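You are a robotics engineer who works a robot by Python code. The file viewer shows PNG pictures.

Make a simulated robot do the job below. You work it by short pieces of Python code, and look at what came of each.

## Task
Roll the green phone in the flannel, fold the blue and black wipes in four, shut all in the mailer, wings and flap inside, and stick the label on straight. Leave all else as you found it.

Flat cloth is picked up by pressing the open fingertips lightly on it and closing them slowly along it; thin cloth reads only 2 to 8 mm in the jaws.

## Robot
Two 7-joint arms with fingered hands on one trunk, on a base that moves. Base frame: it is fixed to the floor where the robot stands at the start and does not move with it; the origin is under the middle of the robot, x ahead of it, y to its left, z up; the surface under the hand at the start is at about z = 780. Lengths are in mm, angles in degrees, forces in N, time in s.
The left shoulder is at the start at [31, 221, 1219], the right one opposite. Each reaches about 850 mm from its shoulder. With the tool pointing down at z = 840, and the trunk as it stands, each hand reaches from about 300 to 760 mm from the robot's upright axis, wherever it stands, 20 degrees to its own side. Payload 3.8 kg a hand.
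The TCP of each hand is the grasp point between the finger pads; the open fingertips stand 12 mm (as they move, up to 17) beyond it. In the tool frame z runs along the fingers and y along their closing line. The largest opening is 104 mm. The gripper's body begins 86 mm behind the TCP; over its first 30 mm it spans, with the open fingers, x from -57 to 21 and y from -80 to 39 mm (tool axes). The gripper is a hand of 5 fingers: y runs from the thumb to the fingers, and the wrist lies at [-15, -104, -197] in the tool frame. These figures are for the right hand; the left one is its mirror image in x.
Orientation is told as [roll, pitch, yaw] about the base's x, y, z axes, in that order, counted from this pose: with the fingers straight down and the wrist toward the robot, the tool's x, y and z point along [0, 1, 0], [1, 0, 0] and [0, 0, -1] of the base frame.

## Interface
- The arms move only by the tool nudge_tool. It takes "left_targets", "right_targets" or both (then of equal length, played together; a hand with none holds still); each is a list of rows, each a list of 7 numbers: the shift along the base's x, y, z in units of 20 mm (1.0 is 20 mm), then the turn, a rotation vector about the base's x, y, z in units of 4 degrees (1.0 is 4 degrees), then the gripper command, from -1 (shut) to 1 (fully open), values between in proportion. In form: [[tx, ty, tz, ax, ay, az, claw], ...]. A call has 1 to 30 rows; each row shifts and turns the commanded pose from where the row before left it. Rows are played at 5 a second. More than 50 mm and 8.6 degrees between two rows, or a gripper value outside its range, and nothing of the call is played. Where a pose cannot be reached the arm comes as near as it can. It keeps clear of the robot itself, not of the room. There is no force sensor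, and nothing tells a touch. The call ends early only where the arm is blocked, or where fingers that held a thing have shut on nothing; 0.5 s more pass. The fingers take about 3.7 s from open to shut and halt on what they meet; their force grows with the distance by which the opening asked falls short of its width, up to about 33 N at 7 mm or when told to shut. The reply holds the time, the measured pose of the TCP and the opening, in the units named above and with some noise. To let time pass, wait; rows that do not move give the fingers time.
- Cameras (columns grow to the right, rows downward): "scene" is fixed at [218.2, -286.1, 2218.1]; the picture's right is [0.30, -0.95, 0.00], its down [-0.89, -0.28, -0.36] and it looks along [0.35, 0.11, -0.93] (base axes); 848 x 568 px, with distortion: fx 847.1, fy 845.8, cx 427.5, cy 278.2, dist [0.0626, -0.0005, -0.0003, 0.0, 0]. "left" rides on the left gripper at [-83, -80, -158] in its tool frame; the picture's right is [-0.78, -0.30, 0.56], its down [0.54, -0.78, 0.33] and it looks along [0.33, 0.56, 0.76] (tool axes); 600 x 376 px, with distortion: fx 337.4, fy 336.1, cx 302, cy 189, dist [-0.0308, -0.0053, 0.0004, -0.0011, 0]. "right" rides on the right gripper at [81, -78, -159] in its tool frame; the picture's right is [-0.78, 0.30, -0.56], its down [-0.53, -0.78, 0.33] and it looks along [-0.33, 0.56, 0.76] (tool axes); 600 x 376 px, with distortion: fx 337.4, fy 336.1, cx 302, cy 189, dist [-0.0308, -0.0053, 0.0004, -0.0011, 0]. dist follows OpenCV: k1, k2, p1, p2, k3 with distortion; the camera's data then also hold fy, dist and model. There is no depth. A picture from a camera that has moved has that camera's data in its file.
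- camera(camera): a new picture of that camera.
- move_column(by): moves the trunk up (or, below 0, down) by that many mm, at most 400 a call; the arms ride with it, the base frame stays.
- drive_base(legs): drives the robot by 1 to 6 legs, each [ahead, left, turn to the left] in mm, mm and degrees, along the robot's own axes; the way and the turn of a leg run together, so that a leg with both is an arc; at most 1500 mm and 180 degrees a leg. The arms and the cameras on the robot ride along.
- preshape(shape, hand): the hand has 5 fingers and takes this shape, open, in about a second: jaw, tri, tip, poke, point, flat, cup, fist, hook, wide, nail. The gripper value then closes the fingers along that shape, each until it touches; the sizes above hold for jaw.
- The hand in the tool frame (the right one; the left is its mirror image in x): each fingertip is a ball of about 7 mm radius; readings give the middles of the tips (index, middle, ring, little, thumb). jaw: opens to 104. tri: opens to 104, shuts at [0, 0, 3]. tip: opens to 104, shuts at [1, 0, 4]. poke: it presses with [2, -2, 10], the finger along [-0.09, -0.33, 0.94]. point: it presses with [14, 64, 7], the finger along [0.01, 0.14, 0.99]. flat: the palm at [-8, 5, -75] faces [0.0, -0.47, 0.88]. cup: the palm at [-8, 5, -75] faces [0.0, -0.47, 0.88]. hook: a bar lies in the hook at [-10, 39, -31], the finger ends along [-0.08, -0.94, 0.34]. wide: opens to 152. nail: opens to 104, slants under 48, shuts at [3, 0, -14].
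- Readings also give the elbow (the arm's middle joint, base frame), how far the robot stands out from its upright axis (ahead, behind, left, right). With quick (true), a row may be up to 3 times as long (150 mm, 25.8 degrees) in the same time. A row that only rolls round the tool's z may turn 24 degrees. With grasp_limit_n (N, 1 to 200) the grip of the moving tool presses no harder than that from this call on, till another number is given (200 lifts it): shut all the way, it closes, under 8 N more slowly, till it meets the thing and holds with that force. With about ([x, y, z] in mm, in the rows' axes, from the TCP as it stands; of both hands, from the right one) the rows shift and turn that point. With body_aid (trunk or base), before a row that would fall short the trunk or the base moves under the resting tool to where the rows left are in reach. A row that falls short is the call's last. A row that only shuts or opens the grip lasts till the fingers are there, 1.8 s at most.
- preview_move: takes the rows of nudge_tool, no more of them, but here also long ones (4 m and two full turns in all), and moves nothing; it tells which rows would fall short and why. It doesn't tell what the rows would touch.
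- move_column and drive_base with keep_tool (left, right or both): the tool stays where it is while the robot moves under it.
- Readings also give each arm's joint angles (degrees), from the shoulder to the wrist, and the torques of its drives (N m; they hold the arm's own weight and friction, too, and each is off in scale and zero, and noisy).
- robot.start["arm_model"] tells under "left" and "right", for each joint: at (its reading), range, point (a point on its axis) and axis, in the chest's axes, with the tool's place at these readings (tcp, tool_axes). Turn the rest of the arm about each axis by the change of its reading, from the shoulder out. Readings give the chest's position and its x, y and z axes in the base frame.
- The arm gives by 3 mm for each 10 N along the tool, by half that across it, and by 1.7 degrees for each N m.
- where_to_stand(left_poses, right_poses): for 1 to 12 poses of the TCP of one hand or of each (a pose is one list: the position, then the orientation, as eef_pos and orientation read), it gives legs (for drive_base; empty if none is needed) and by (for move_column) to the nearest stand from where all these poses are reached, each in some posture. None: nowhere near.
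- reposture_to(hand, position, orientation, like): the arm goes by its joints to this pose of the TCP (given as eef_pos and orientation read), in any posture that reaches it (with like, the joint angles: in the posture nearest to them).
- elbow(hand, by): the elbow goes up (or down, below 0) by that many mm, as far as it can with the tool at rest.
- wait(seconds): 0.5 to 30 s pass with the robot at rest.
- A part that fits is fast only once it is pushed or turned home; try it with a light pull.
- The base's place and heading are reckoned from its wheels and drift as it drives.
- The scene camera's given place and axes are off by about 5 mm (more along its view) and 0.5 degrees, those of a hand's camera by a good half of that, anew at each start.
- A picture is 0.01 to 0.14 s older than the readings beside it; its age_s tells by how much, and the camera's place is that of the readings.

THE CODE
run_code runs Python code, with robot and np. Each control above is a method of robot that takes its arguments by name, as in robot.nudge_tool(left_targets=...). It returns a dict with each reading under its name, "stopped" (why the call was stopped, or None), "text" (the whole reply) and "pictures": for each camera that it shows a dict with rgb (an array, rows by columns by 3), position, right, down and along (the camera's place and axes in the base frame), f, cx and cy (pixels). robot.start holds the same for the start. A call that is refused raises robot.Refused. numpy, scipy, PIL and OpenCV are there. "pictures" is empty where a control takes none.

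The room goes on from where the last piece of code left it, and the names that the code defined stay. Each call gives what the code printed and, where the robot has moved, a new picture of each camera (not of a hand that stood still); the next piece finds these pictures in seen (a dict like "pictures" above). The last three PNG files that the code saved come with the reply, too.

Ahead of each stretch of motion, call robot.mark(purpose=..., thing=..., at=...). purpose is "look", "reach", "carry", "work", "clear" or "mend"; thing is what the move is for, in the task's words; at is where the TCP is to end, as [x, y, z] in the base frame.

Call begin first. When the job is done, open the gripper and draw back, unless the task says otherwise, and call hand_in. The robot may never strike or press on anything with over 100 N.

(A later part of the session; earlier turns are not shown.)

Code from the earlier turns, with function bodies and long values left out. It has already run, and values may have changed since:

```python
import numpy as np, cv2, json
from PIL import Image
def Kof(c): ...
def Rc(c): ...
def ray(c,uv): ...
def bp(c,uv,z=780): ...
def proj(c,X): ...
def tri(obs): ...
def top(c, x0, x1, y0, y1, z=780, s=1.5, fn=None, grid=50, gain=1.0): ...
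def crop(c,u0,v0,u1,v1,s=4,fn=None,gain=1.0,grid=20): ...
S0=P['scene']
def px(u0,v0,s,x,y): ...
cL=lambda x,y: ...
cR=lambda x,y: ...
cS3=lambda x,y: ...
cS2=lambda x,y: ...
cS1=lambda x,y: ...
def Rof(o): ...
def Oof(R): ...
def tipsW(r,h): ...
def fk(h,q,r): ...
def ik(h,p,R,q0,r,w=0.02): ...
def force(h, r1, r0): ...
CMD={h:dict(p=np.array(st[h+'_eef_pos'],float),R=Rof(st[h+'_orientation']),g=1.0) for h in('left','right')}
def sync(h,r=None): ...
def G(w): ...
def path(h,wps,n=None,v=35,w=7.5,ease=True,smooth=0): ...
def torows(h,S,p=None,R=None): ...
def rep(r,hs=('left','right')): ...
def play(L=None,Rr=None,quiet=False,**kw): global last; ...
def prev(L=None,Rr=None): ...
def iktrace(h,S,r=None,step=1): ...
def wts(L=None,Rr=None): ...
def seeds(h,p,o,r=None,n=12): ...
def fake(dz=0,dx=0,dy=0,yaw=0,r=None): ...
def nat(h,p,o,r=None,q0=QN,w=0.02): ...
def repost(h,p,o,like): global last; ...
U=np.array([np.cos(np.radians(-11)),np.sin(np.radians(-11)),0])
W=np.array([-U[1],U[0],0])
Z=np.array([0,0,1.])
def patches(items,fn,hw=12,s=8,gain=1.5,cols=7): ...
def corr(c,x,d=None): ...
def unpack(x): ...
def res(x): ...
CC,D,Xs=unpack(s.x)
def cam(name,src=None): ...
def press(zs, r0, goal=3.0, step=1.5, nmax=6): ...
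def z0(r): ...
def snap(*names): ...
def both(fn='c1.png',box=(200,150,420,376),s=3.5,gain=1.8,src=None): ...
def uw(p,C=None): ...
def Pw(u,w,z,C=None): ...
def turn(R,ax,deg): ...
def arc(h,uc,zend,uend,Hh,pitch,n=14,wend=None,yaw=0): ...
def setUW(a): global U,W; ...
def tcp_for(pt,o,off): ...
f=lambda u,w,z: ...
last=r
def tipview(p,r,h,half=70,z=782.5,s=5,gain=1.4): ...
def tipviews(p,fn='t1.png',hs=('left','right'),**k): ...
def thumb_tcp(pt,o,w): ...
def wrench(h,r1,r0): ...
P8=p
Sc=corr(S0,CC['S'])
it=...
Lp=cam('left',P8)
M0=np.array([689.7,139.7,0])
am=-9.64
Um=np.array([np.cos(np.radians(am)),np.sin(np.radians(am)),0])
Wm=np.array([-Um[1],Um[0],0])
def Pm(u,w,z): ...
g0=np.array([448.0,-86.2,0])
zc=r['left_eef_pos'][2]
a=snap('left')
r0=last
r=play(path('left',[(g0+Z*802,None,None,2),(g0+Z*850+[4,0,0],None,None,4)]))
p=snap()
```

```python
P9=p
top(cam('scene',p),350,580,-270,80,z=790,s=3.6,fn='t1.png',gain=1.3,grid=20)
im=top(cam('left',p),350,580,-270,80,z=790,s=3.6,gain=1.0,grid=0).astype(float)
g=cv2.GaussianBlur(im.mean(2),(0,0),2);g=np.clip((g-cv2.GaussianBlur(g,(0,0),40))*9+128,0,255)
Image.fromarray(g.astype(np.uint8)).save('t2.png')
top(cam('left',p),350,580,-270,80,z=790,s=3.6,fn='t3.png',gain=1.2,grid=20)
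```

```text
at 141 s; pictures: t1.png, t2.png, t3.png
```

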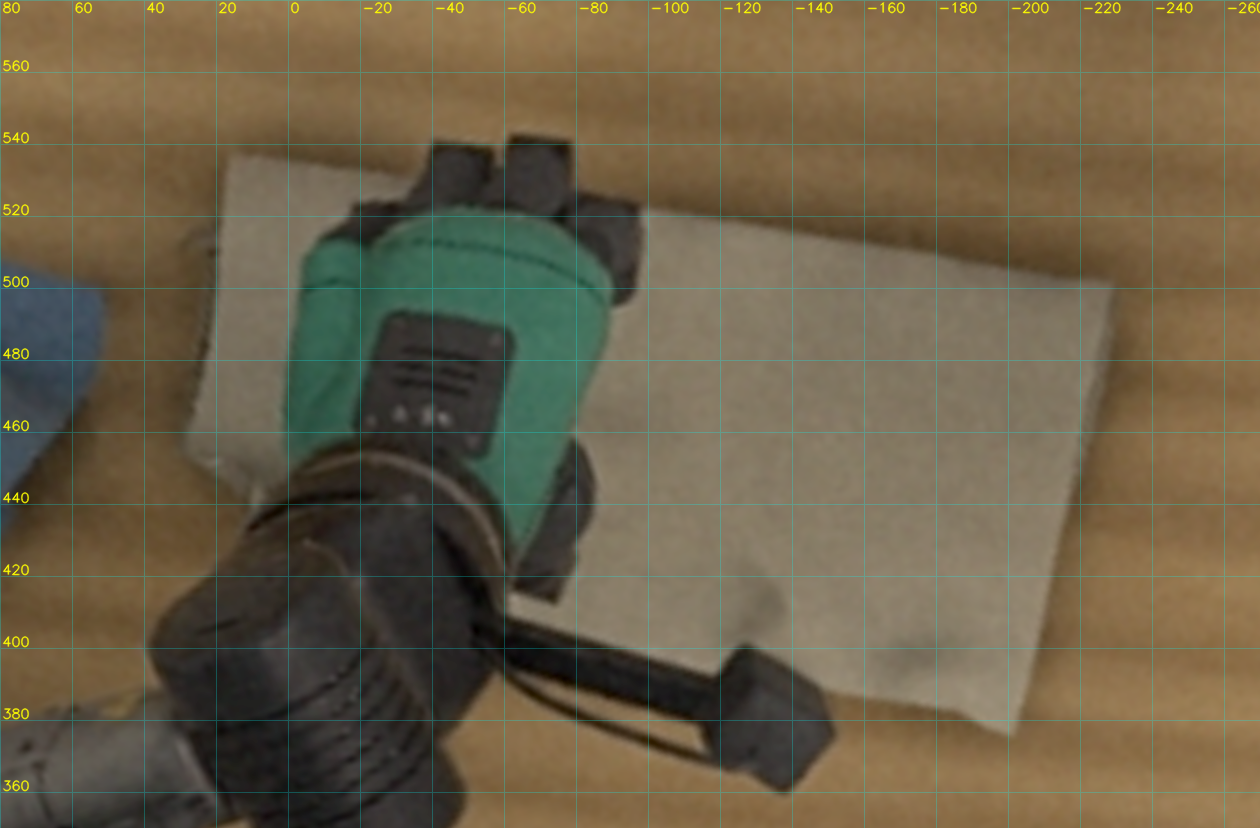

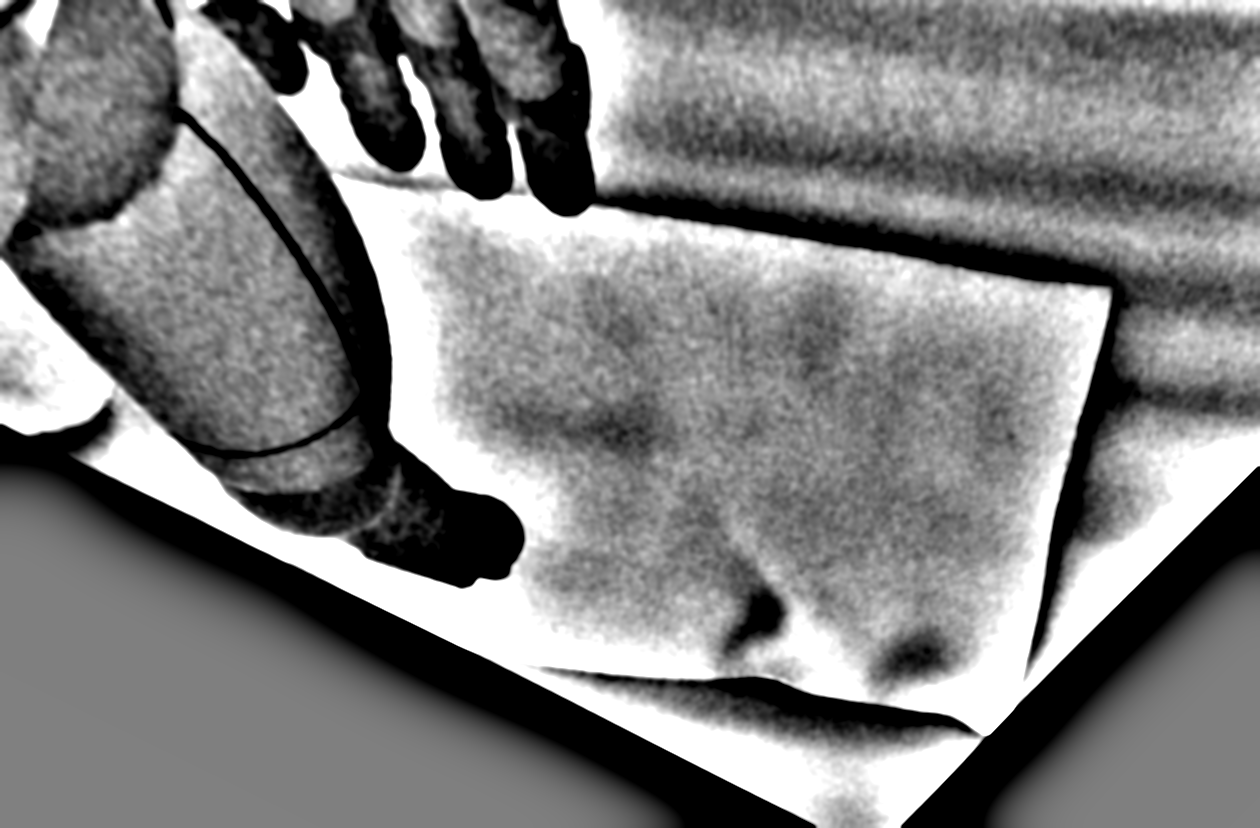

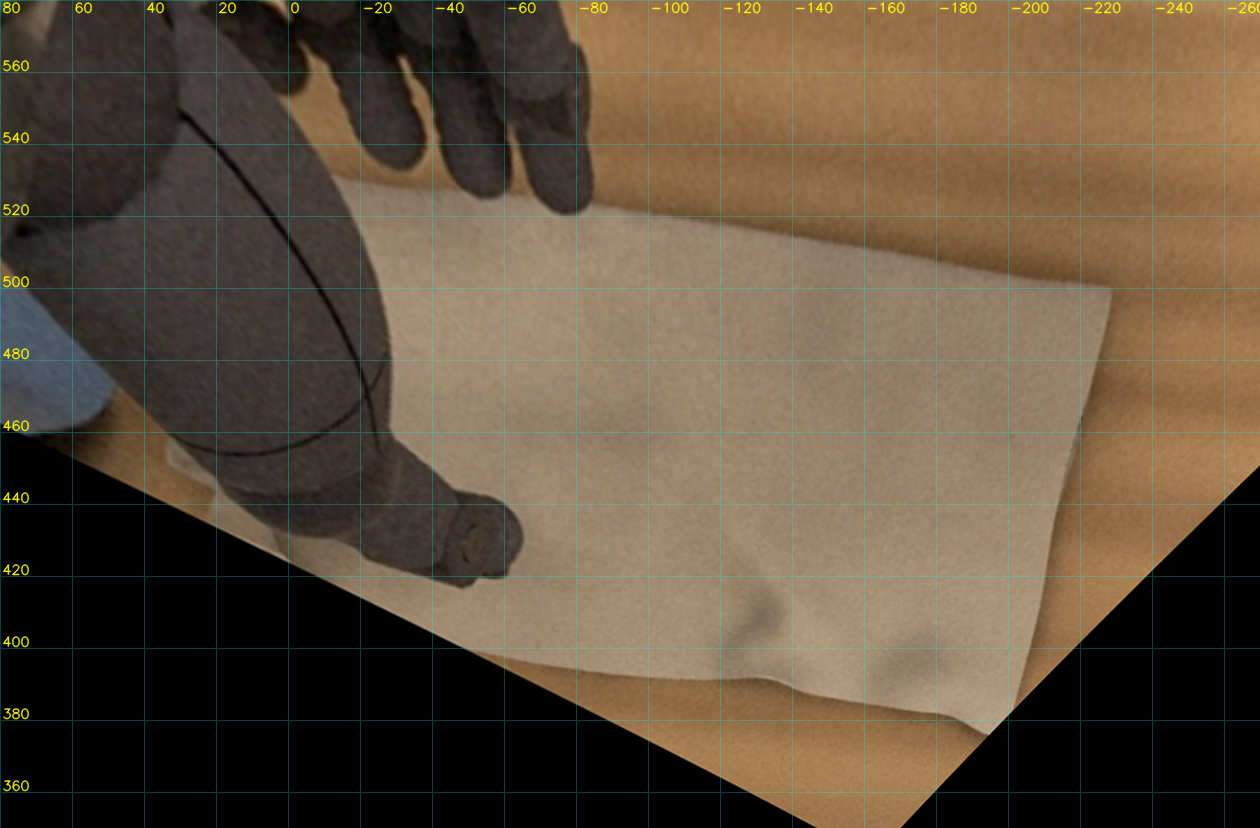

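```python
g0=np.array([481.4,-100.8,0])-4*W
robot.mark(purpose='mend',thing='phone in the flannel',at=list(g0+Z*790))
CMD['left']['g']=G(62)
r0=z0(play(path('left',[(g0+Z*835,[0,-.3,-8.4],G(94),4),(g0+Z*812,None,None,3),(g0+Z*799,None,None,2)])))
print(r0['left_fingertips'])
r=play(path('left',[(g0+Z*791,None,None,2),(None,None,G(84),3),(g0+Z*788,None,None,2)]))
print(force('left',r,r0),r['left_fingertips']);a=snap('left')
r=play(path('left',[(None,None,G(62),6),(None,None,None,2)]),grasp_limit_n=20)
print(force('left',r,r0),r['left_fingertips'],tipsW(r,'left').round(1).tolist())
p=snap('left');Image.fromarray(np.hstack([crop(x,200,120,500,376,2.6,None,1.4) for x in(a['left'],p['left'])])).save('c1.png')
```

```text
left [480.2, -104.9, 799.4] [-0.1, -0.3, -8.6] w 94.8 err [-0.6 -0.1  0.4] q [22, 11, -61, 106, -12, -87, 62]
[[-6.2, 53.6, 3.7], [11.5, 52.8, 4.3], [28.3, 54.0, 0.4], [42.6, 52.2, -17.2], [-0.2, -56.0, 3.4]]
left [481.3, -105.6, 792.6] [-0.2, -0.2, -8.6] w 85.4 err [ 0.5 -0.8  4.6] q [21, 11, -61, 105, -12, -86, 62]
[ 5.01353699 -2.3507262   6.21742541] [[-6.1, 49.3, 4.1], [10.9, 48.8, 3.9], [27.4, 48.7, -0.3], [43.1, 46.8, -14.0], [1.0, -49.0, 2.7]]
left [479.8, -105.9, 792.7] [-0.1, 0.0, -8.7] w 76.7 err [-1.  -1.1  4.7] q [21, 11, -61, 105, -12, -86, 62]
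[ 0.71425665 -0.58644861  8.11316511] [[-6.4, 43.8, 4.0], [11.1, 44.5, 4.0], [25.8, 43.3, 0.6], [42.3, 40.5, -11.7], [0.9, -44.9, 3.5]] [[522.1, -118.9, 788.7], [525.5, -101.7, 788.7], [526.5, -86.9, 792.1], [526.2, -70.2, 804.3], [435.6, -98.2, 789.2]]
at 148 s; pictures: scene, left, c1.png
```

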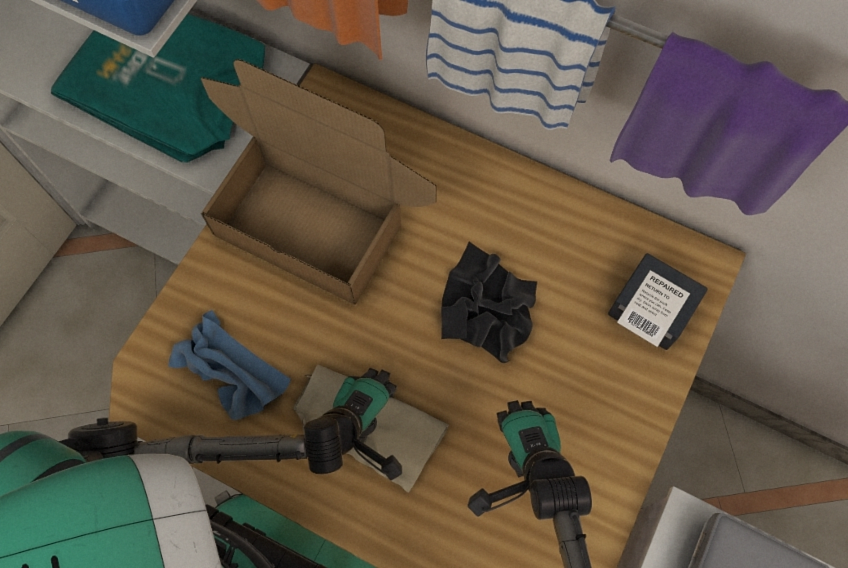

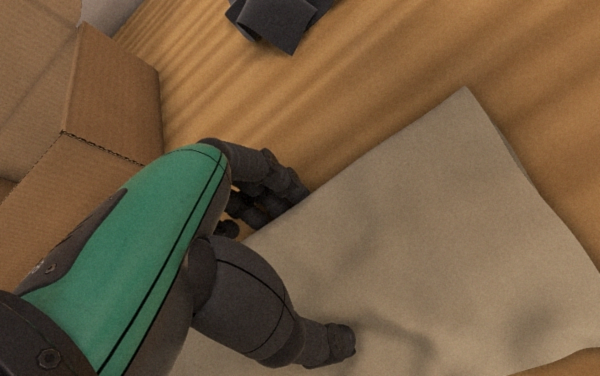

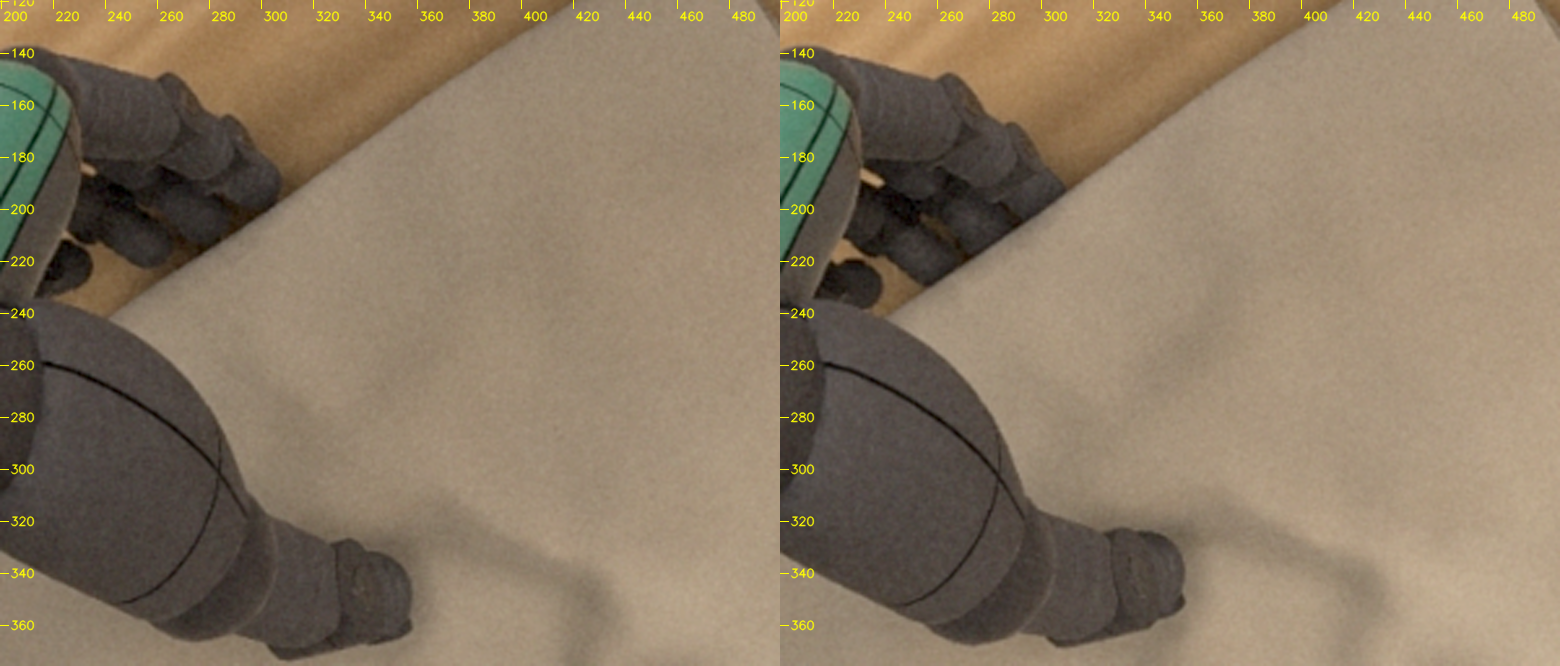

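```python
r=play(path('left',[(None,None,G(81),2),(g0+Z*787.3,[0,1.2,-8.4],None,2)]))
print(force('left',r,r0),tipsW(r,'left').round(1).tolist())
r=play(path('left',[(None,None,G(62),5),(None,None,None,2)]))
print(force('left',r,r0),tipsW(r,'left').round(1).tolist());a=snap('left')
r=play(path('left',[(g0+Z*793,None,None,2),(g0+Z*799,None,None,2)]))
print(force('left',r,r0),r['left_fingertips']);b=snap('left')
ws=[]
for i in range(3):
    if r['stopped']:break
    r=robot.wait(seconds=1.5);last=r;ws.append((r['left_gripper_width'],r['left_fingertips'][0][1],r['left_fingertips'][4][1],force('left',r,r0)[2].round(1)))
print(ws)
p=snap();Image.fromarray(np.hstack([crop(x,240,80,500,376,2.2,None,1.4) for x in(a['left'],b['left'],p['left'])])).save('c1.png')
```

```text
left [481.4, -105.8, 792.3] [0.0, 0.3, -8.6] w 82.6 err [ 0.6 -1.   5. ] q [22, 11, -61, 105, -12, -86, 62]
[ 4.31525938 -2.23681379  7.9277157 ] [[526.9, -119.1, 788.9], [529.9, -102.4, 788.8], [532.5, -86.7, 792.2], [535.7, -70.3, 807.2], [432.4, -97.9, 789.3]]
left [481.7, -105.9, 792.6] [-0.1, 0.5, -8.7] w 77.8 err [ 0.9 -1.1  5.3] q [22, 11, -61, 105, -11, -86, 62]
[ 3.74921175 -1.10421563  9.14198508] [[525.3, -119.0, 787.8], [526.1, -101.7, 789.5], [529.7, -85.0, 792.3], [528.7, -70.4, 803.5], [438.0, -99.5, 788.8]]
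left [480.6, -104.4, 798.6] [0.0, 1.0, -8.6] w 77.7 err [-0.2  0.4 -0.4] q [22, 11, -61, 106, -10, -87, 62]
[ 0.23770137 -0.66779715 -3.2889874 ] [[-6.4, 45.1, 4.4], [10.6, 44.8, 4.2], [28.7, 42.7, -0.1], [42.2, 41.0, -11.3], [-0.9, -43.7, 4.6]]
[(77.6, 45.1, -43.7, np.float64(-3.8)), (77.6, 45.1, -43.7, np.float64(-3.7)), (77.6, 45.1, -43.7, np.float64(-4.1))]
at 157 s; pictures: scene, left, c1.png
```

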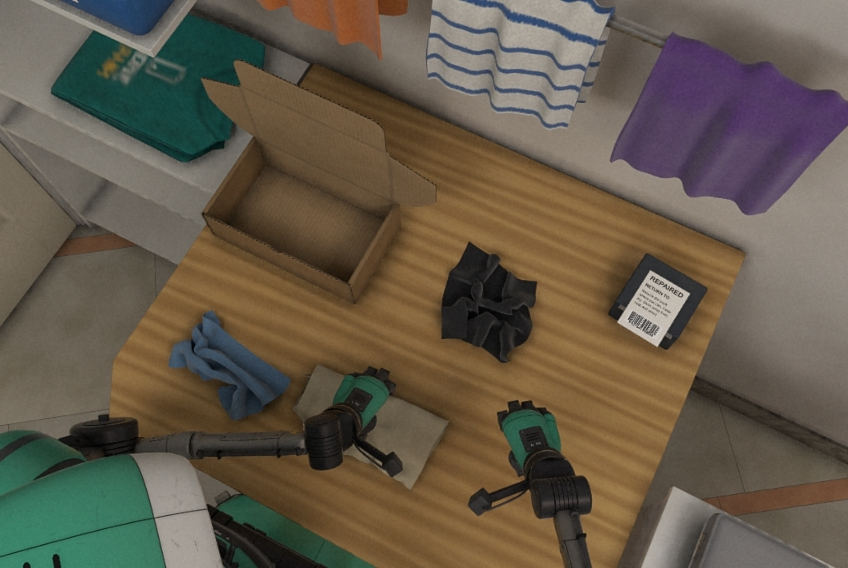

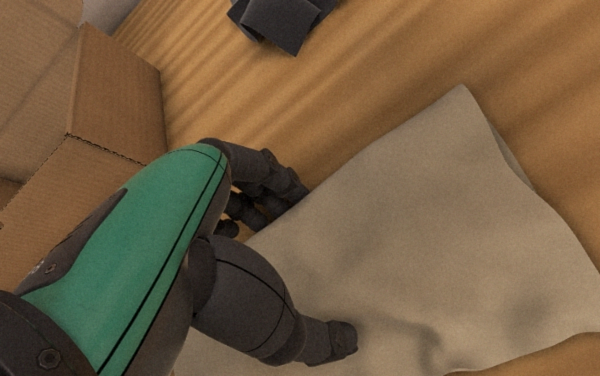

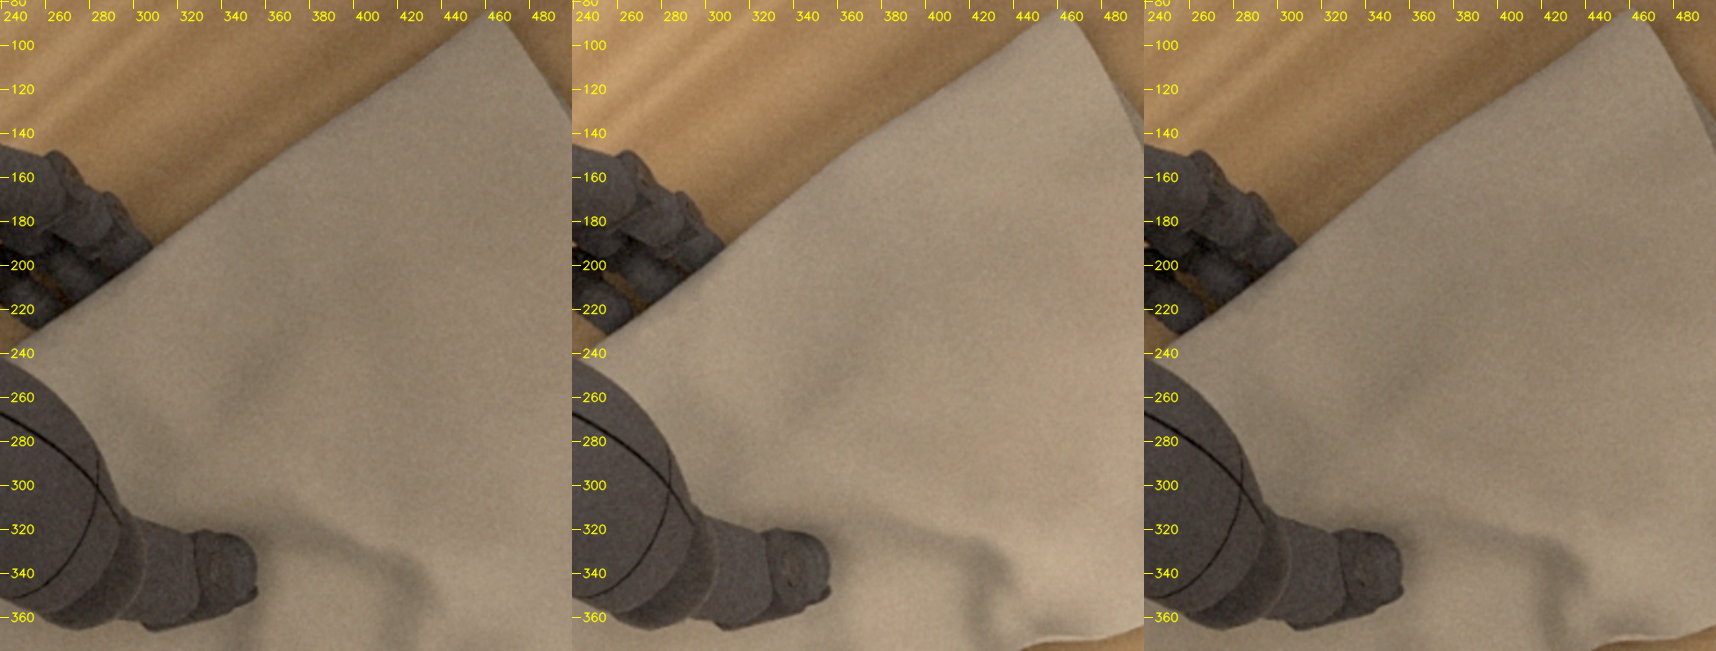

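```python
Lp=cam('left',p);setUW(-8.4)
for z in(796,800,804): print(z,[uw(bp(Lp,q,z),g0).tolist() for q in[(365,143),(310,190),(250,235)]])
crop(p['right'],0,0,220,220,4.5,'c1.png',1.6)
top(cam('scene',p),350,580,-270,80,z=795,s=3.6,fn='t1.png',gain=1.3,grid=20)
crop(p['left'],170,60,600,376,3,'c2.png',1.2)
```

```text
796 [[46.8, -58.5, 796.0], [41.2, -14.7, 796.0], [38.3, 37.9, 796.0]]
800 [[44.0, -59.1, 800.0], [38.4, -16.3, 800.0], [35.7, 35.0, 800.0]]
804 [[41.1, -59.7, 804.0], [35.7, -18.0, 804.0], [33.0, 32.1, 804.0]]
at 157 s; pictures: c1.png, t1.png, c2.png
```

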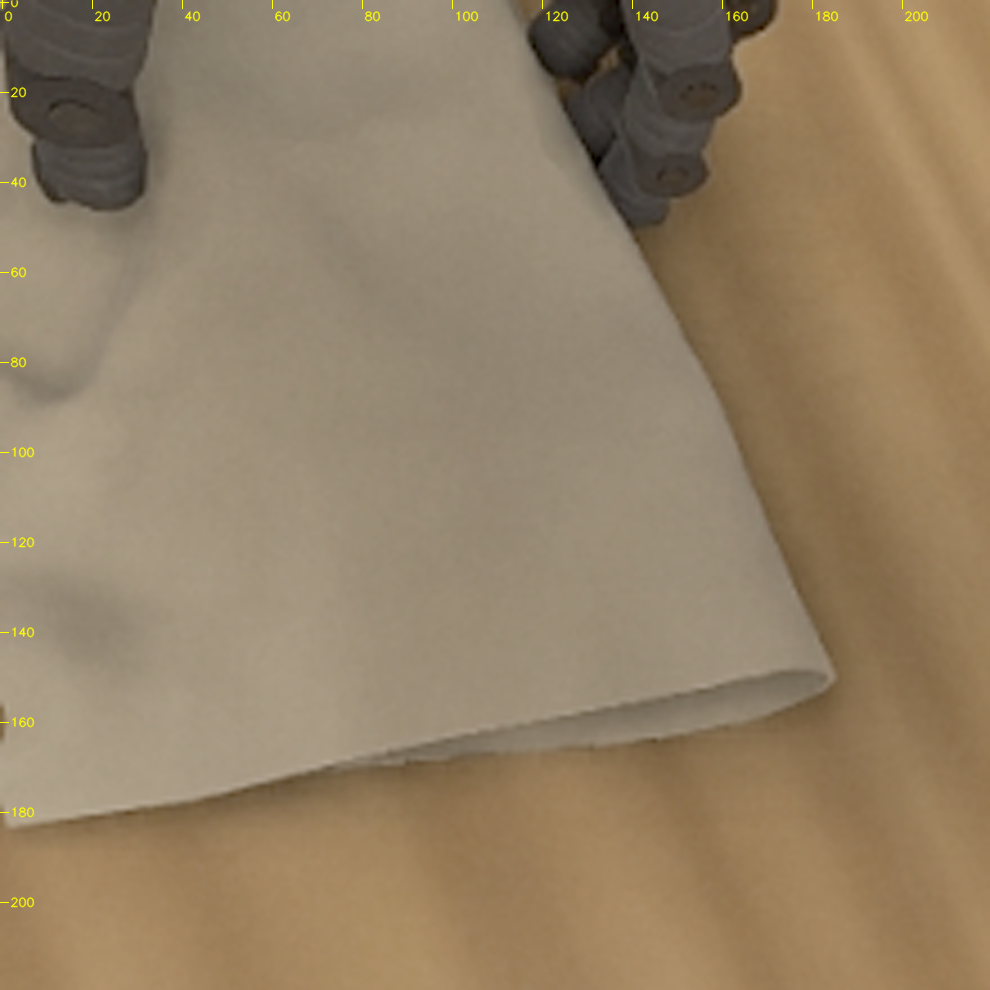

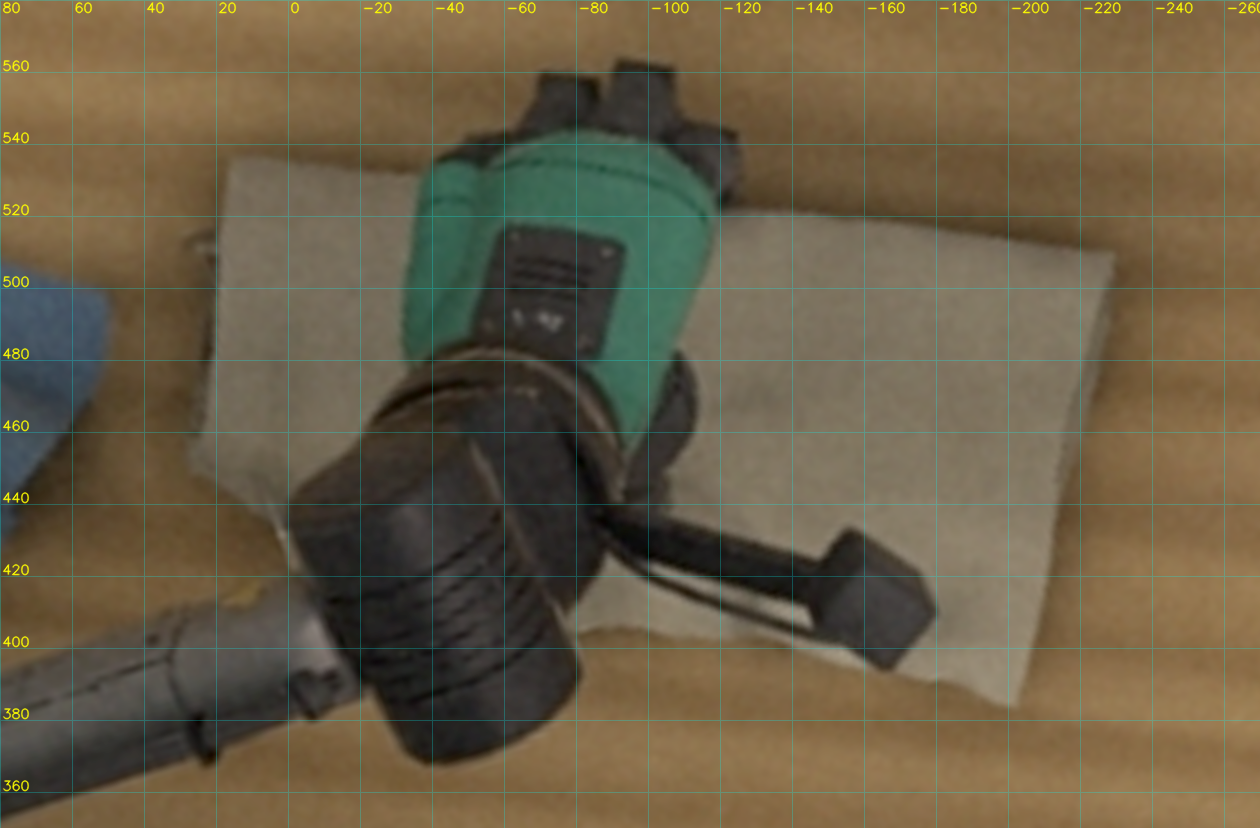

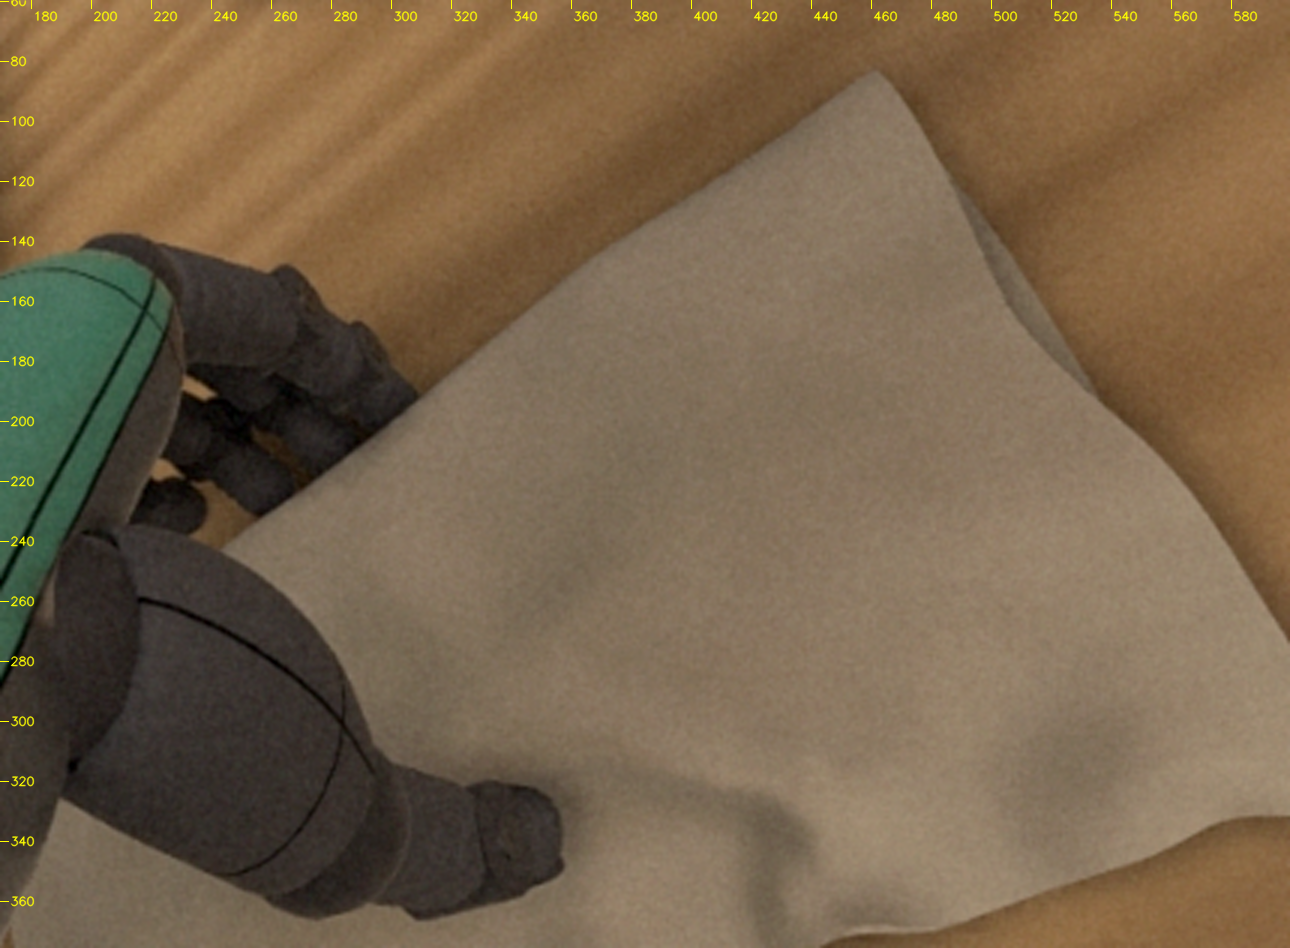

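```python
robot.mark(purpose='carry',thing='phone in the flannel',at=list(Pm(72,0,797)))
a=p
r=play(path('left',[(g0+Z*809,None,None,4)]));print(force('left',r,r0),r['left_fingertips'])
b=snap('left')
r=robot.wait(seconds=1.5);last=r;print(r['left_gripper_width'],force('left',r,r0))
p=snap();Image.fromarray(np.hstack([crop(x,240,80,500,376,2.2,None,1.4) for x in(a['left'],b['left'],p['left'])])).save('c1.png')
crop(p['right'],0,0,220,220,4.5,'c2.png',1.6)
```

```text
left [480.6, -104.7, 809.1] [0.0, 1.0, -8.6] w 50.6 err [-0.2  0.1  0.1] q [23, 11, -61, 107, -10, -89, 61]
STOPPED stopped in row 4 (left hand): the held thing left the tool; the commanded pose is now the measured one
t: 158.8
left_eef_pos: [480.6, -104.7, 809.1]
left_orientation: [0.0, 1.0, -8.6]
left_gripper_width: 50.6
left_shape: jaw
left_fingertips: [[-6.0, 35.0, 3.7], [11.2, 35.8, 4.0], [25.8, 35.9, 0.4], [42.4, 37.6, -12.0], [-0.8, -33.8, 2.9]]
left_joint angles: [22.7, 11.1, -60.6, 107.0, -9.9, -89.0, 61.1]
left_joint torques: [10.99, -4.4, 3.51, 6.83, -0.93, 0.53, -0.05]
left_elbow: [282.9, 233.0, 947.2]
right_eef_pos: [480.2, -340.8, 899.0]
right_orientation: [-0.1, -0.1, 30.1]
right_gripper_width: 48.5
right_shape: jaw
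right_fingertips: [[6.3, 32.1, 4.3], [-10.5, 31.8, 4.4], [-27.9, 32.0, 0.2], [
[ 1.22630189 -0.50770011 -1.76005539] [[-6.0, 35.0, 3.7], [11.2, 35.8, 4.0], [25.8, 35.9, 0.4], [42.4, 37.6, -12.0], [-0.8, -33.8, 2.9]]
61.5 [ 1.34772614 -1.17146596 -1.99750935]
at 160 s; pictures: scene, left, c1.png, c2.png
```

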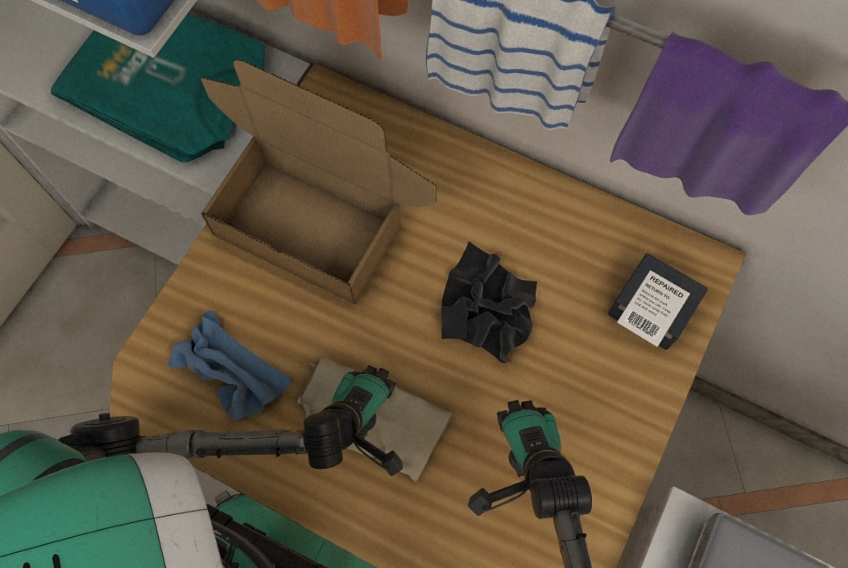

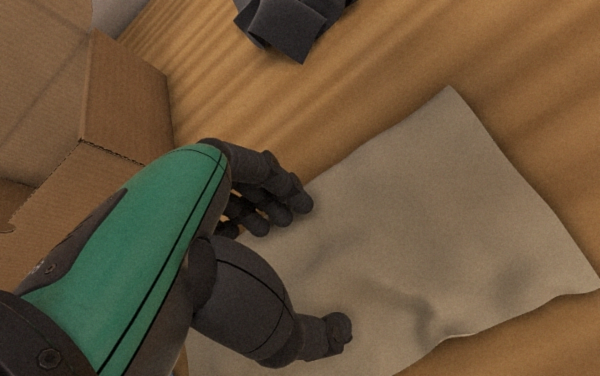

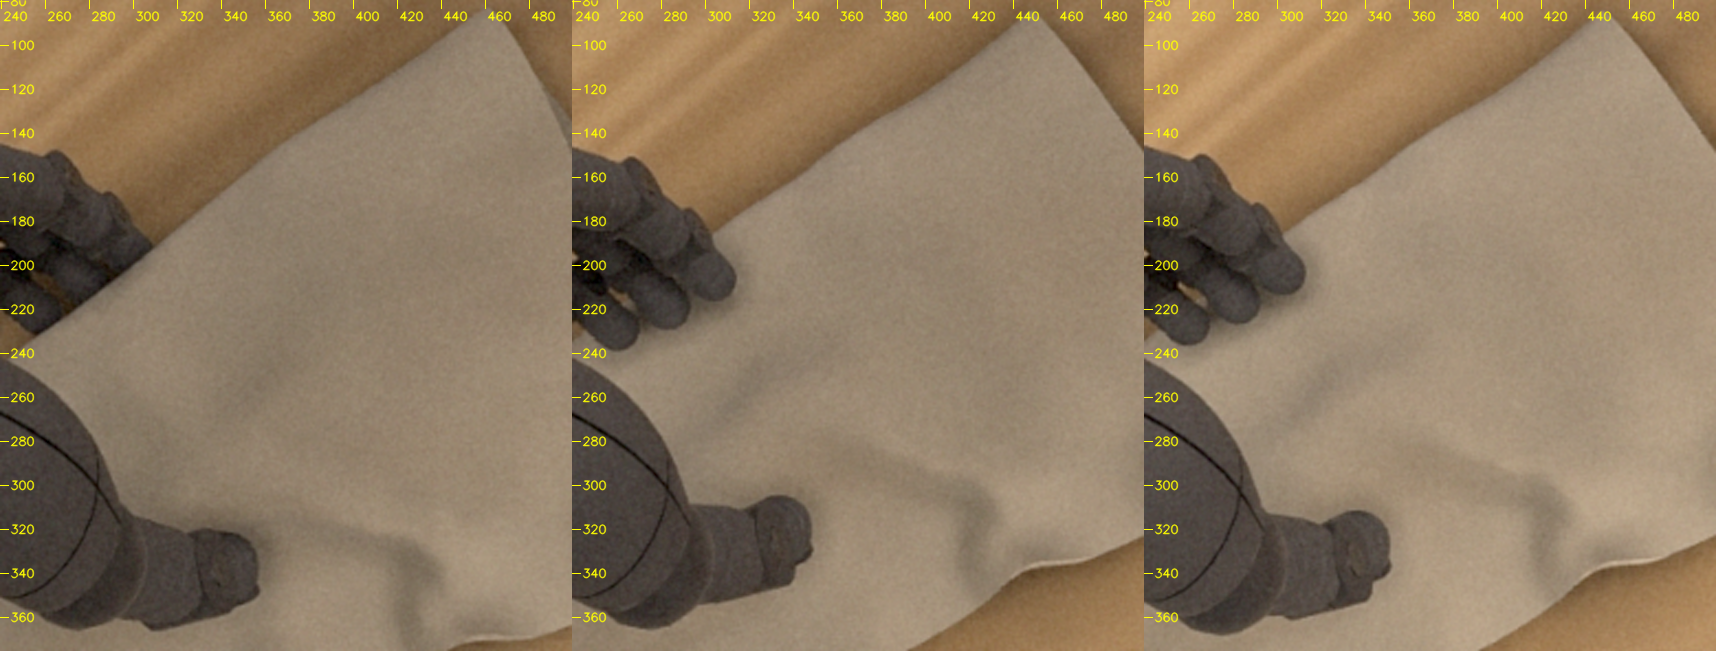

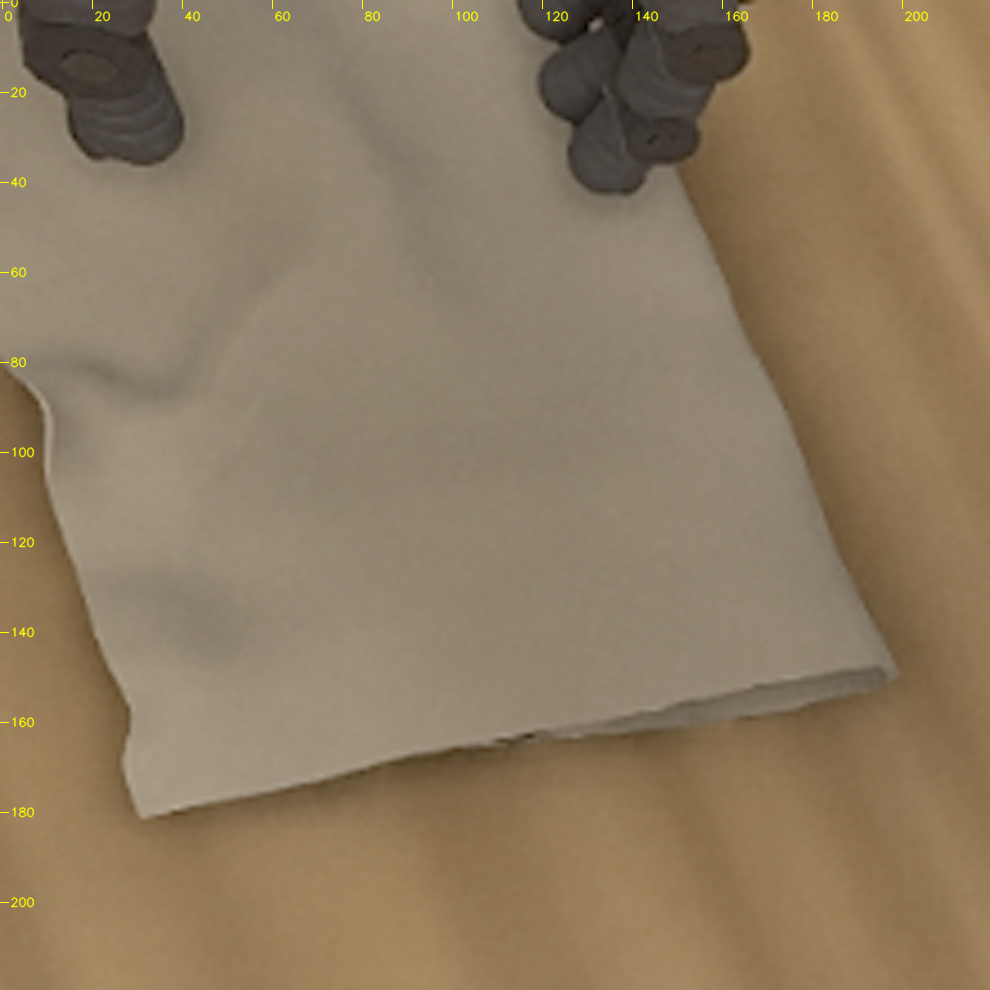

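```python
def avg(name,n=8):
    cs=[robot.camera(camera=name)['pictures'][name] for i in range(n)]
    c=dict(cs[-1]);c['rgb']=np.mean([x['rgb'].astype(np.float32) for x in cs],0);return corr(c,CC[name[0].upper()])
def relief(c,x0,x1,y0,y1,z,s,fn,k=9,sg=25):
    c2=dict(c);c2['rgb']=c['rgb'].astype(np.float32)
    im=top(c2,x0,x1,y0,y1,z=z,s=s,grid=0)
    g=im.mean(2);m=((im[...,2]/(im[...,0]+1))>.66)&(g>70);m=cv2.erode(m.astype(np.uint8),np.ones((7,7))).astype(np.float32)
    b=cv2.GaussianBlur(g*m,(0,0),sg*s)/(cv2.GaussianBlur(m,(0,0),sg*s)+1e-3)
    o=np.clip((cv2.GaussianBlur(g,(0,0),2)-b)*k+128,0,255)*m
    o=np.ascontiguousarray(np.dstack([o]*3).astype(np.uint8))
    for y in range(-(-y0//20)*20,y1,20): cv2.putText(o,str(y),(int((y1-y)*s),12),0,.4,(255,255,0),1);cv2.line(o,(int((y1-y)*s),0),(int((y1-y)*s),20),(0,255,255))
    for x in range(-(-x0//20)*20,x1,20): cv2.putText(o,str(x),(0,int((x1-x)*s)),0,.4,(255,255,0),1);cv2.line(o,(0,int((x1-x)*s)),(30,int((x1-x)*s)),(0,255,255))
    Image.fromarray(o).save(fn)
A={n:avg(n,10) for n in('scene','left','right')}
relief(A['scene'],380,580,-270,60,793,3.6,'t1.png');relief(A['left'],380,580,-270,60,793,3.6,'t2.png');relief(A['right'],380,580,-270,60,793,3.6,'t3.png',k=12)
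```

```text
at 160 s; pictures: t1.png, t2.png, t3.png
```

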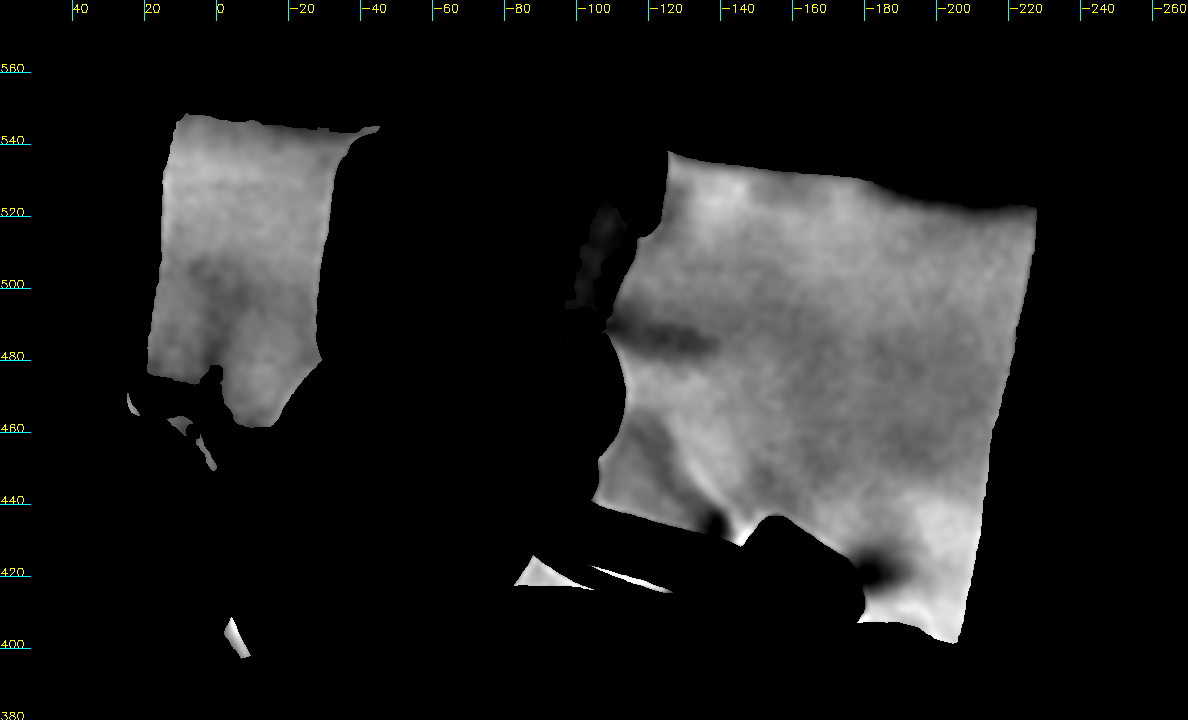

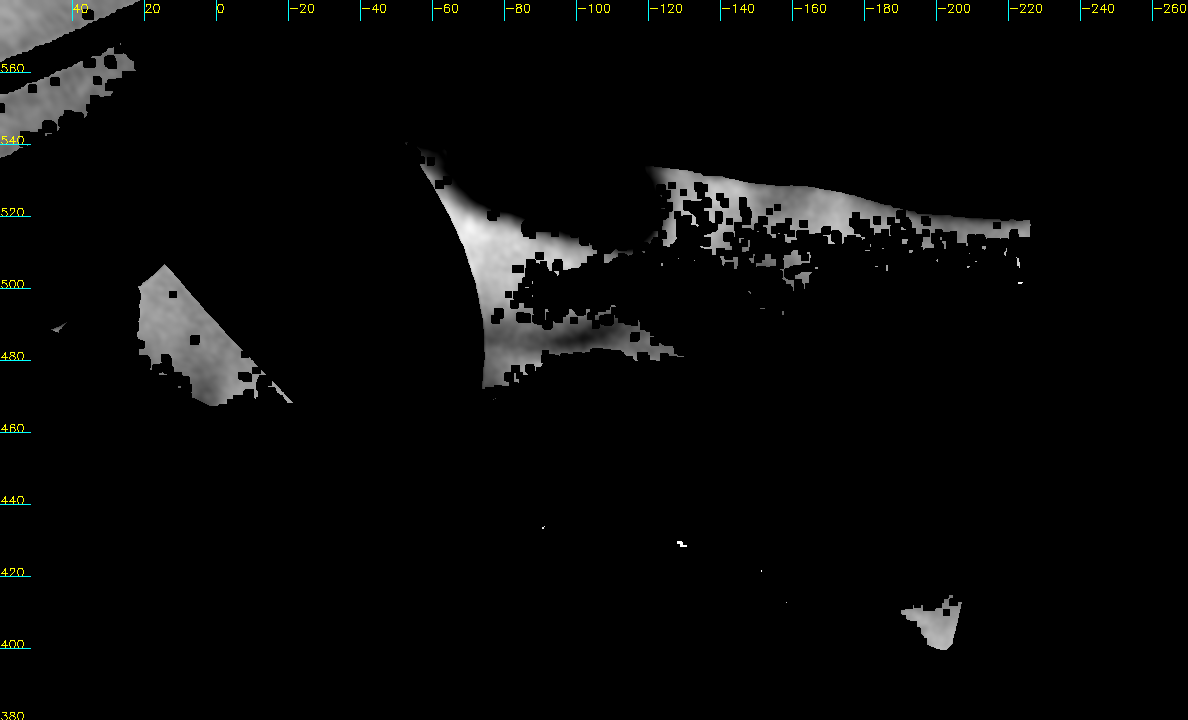

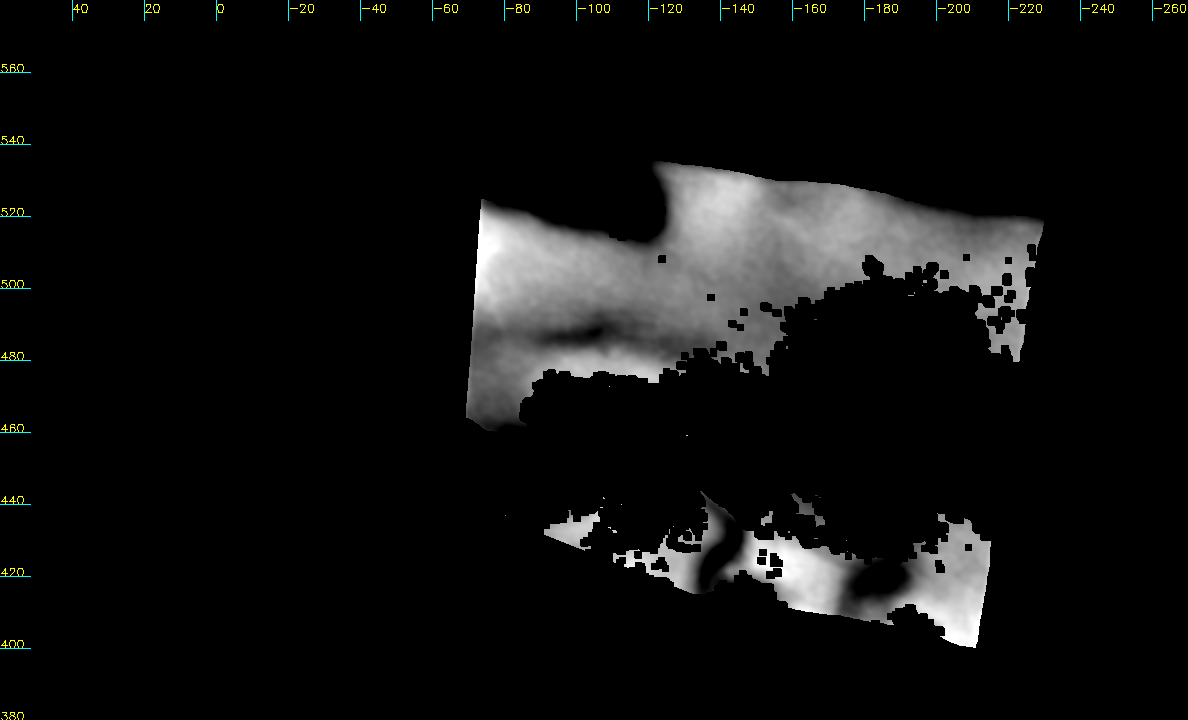

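```python
setUW(-7.0)
fr=np.array([519.,-230,0])   # far right corner of the roll
o=[0,-0.5,5]
cR_=fr-29*U+24*W
robot.mark(purpose='mend',thing='phone in the flannel',at=list(cR_+Z*793))
CMD['left']['g']=G(62)
SL=path('left',[(CMD['left']['p']+Z*25,None,G(70),2),([505,30,850],[0,0,-12],G(104),7)],smooth=1)
SR=path('right',[([485,-300,880],[0,0,24],G(58),3),(cR_+Z*830,o,G(62),4),(cR_+Z*815,o,None,2)],smooth=1)
iktrace('right',SR,step=8)
r=play(SL,SR)
p=snap();tipviews(p,hs=('right',),half=90,z=786,s=5)
A={n:avg(n,10) for n in('scene',)}
relief(A['scene'],380,580,-270,60,793,3.6,'t2.png')
top(cam('left',p),380,580,-200,80,z=790,s=4,fn='t3.png',gain=1.2,grid=20)
```

```text
0 [ 482. -327.  893.] [ 0.  0. 28.] [ 65.  85. -83. 120.  76. -36.   0.] 0.0 0.0 elbow [ 109. -511. 1195.]
8 [ 493. -203.  815.] [ 0. -0.  5.] [ 52.  61. -83. 123.  21. -56.  66.] 0.0 0.0 elbow [ 194. -475. 1107.]
left [505.1, 30.1, 850.4] [0.0, 0.2, -11.9] w 102.5 err [0.1 0.1 0.4] q [16, 35, -46, 128, 5, -85, 53]
right [493.0, -202.8, 813.7] [0.1, -0.8, 5.3] w 62.1 err [-0.1 -0.2 -1.3] q [53, 61, -85, 123, 20, -55, 67]
at 163 s; pictures: scene, right, left, t1.png, t2.png, t3.png
```

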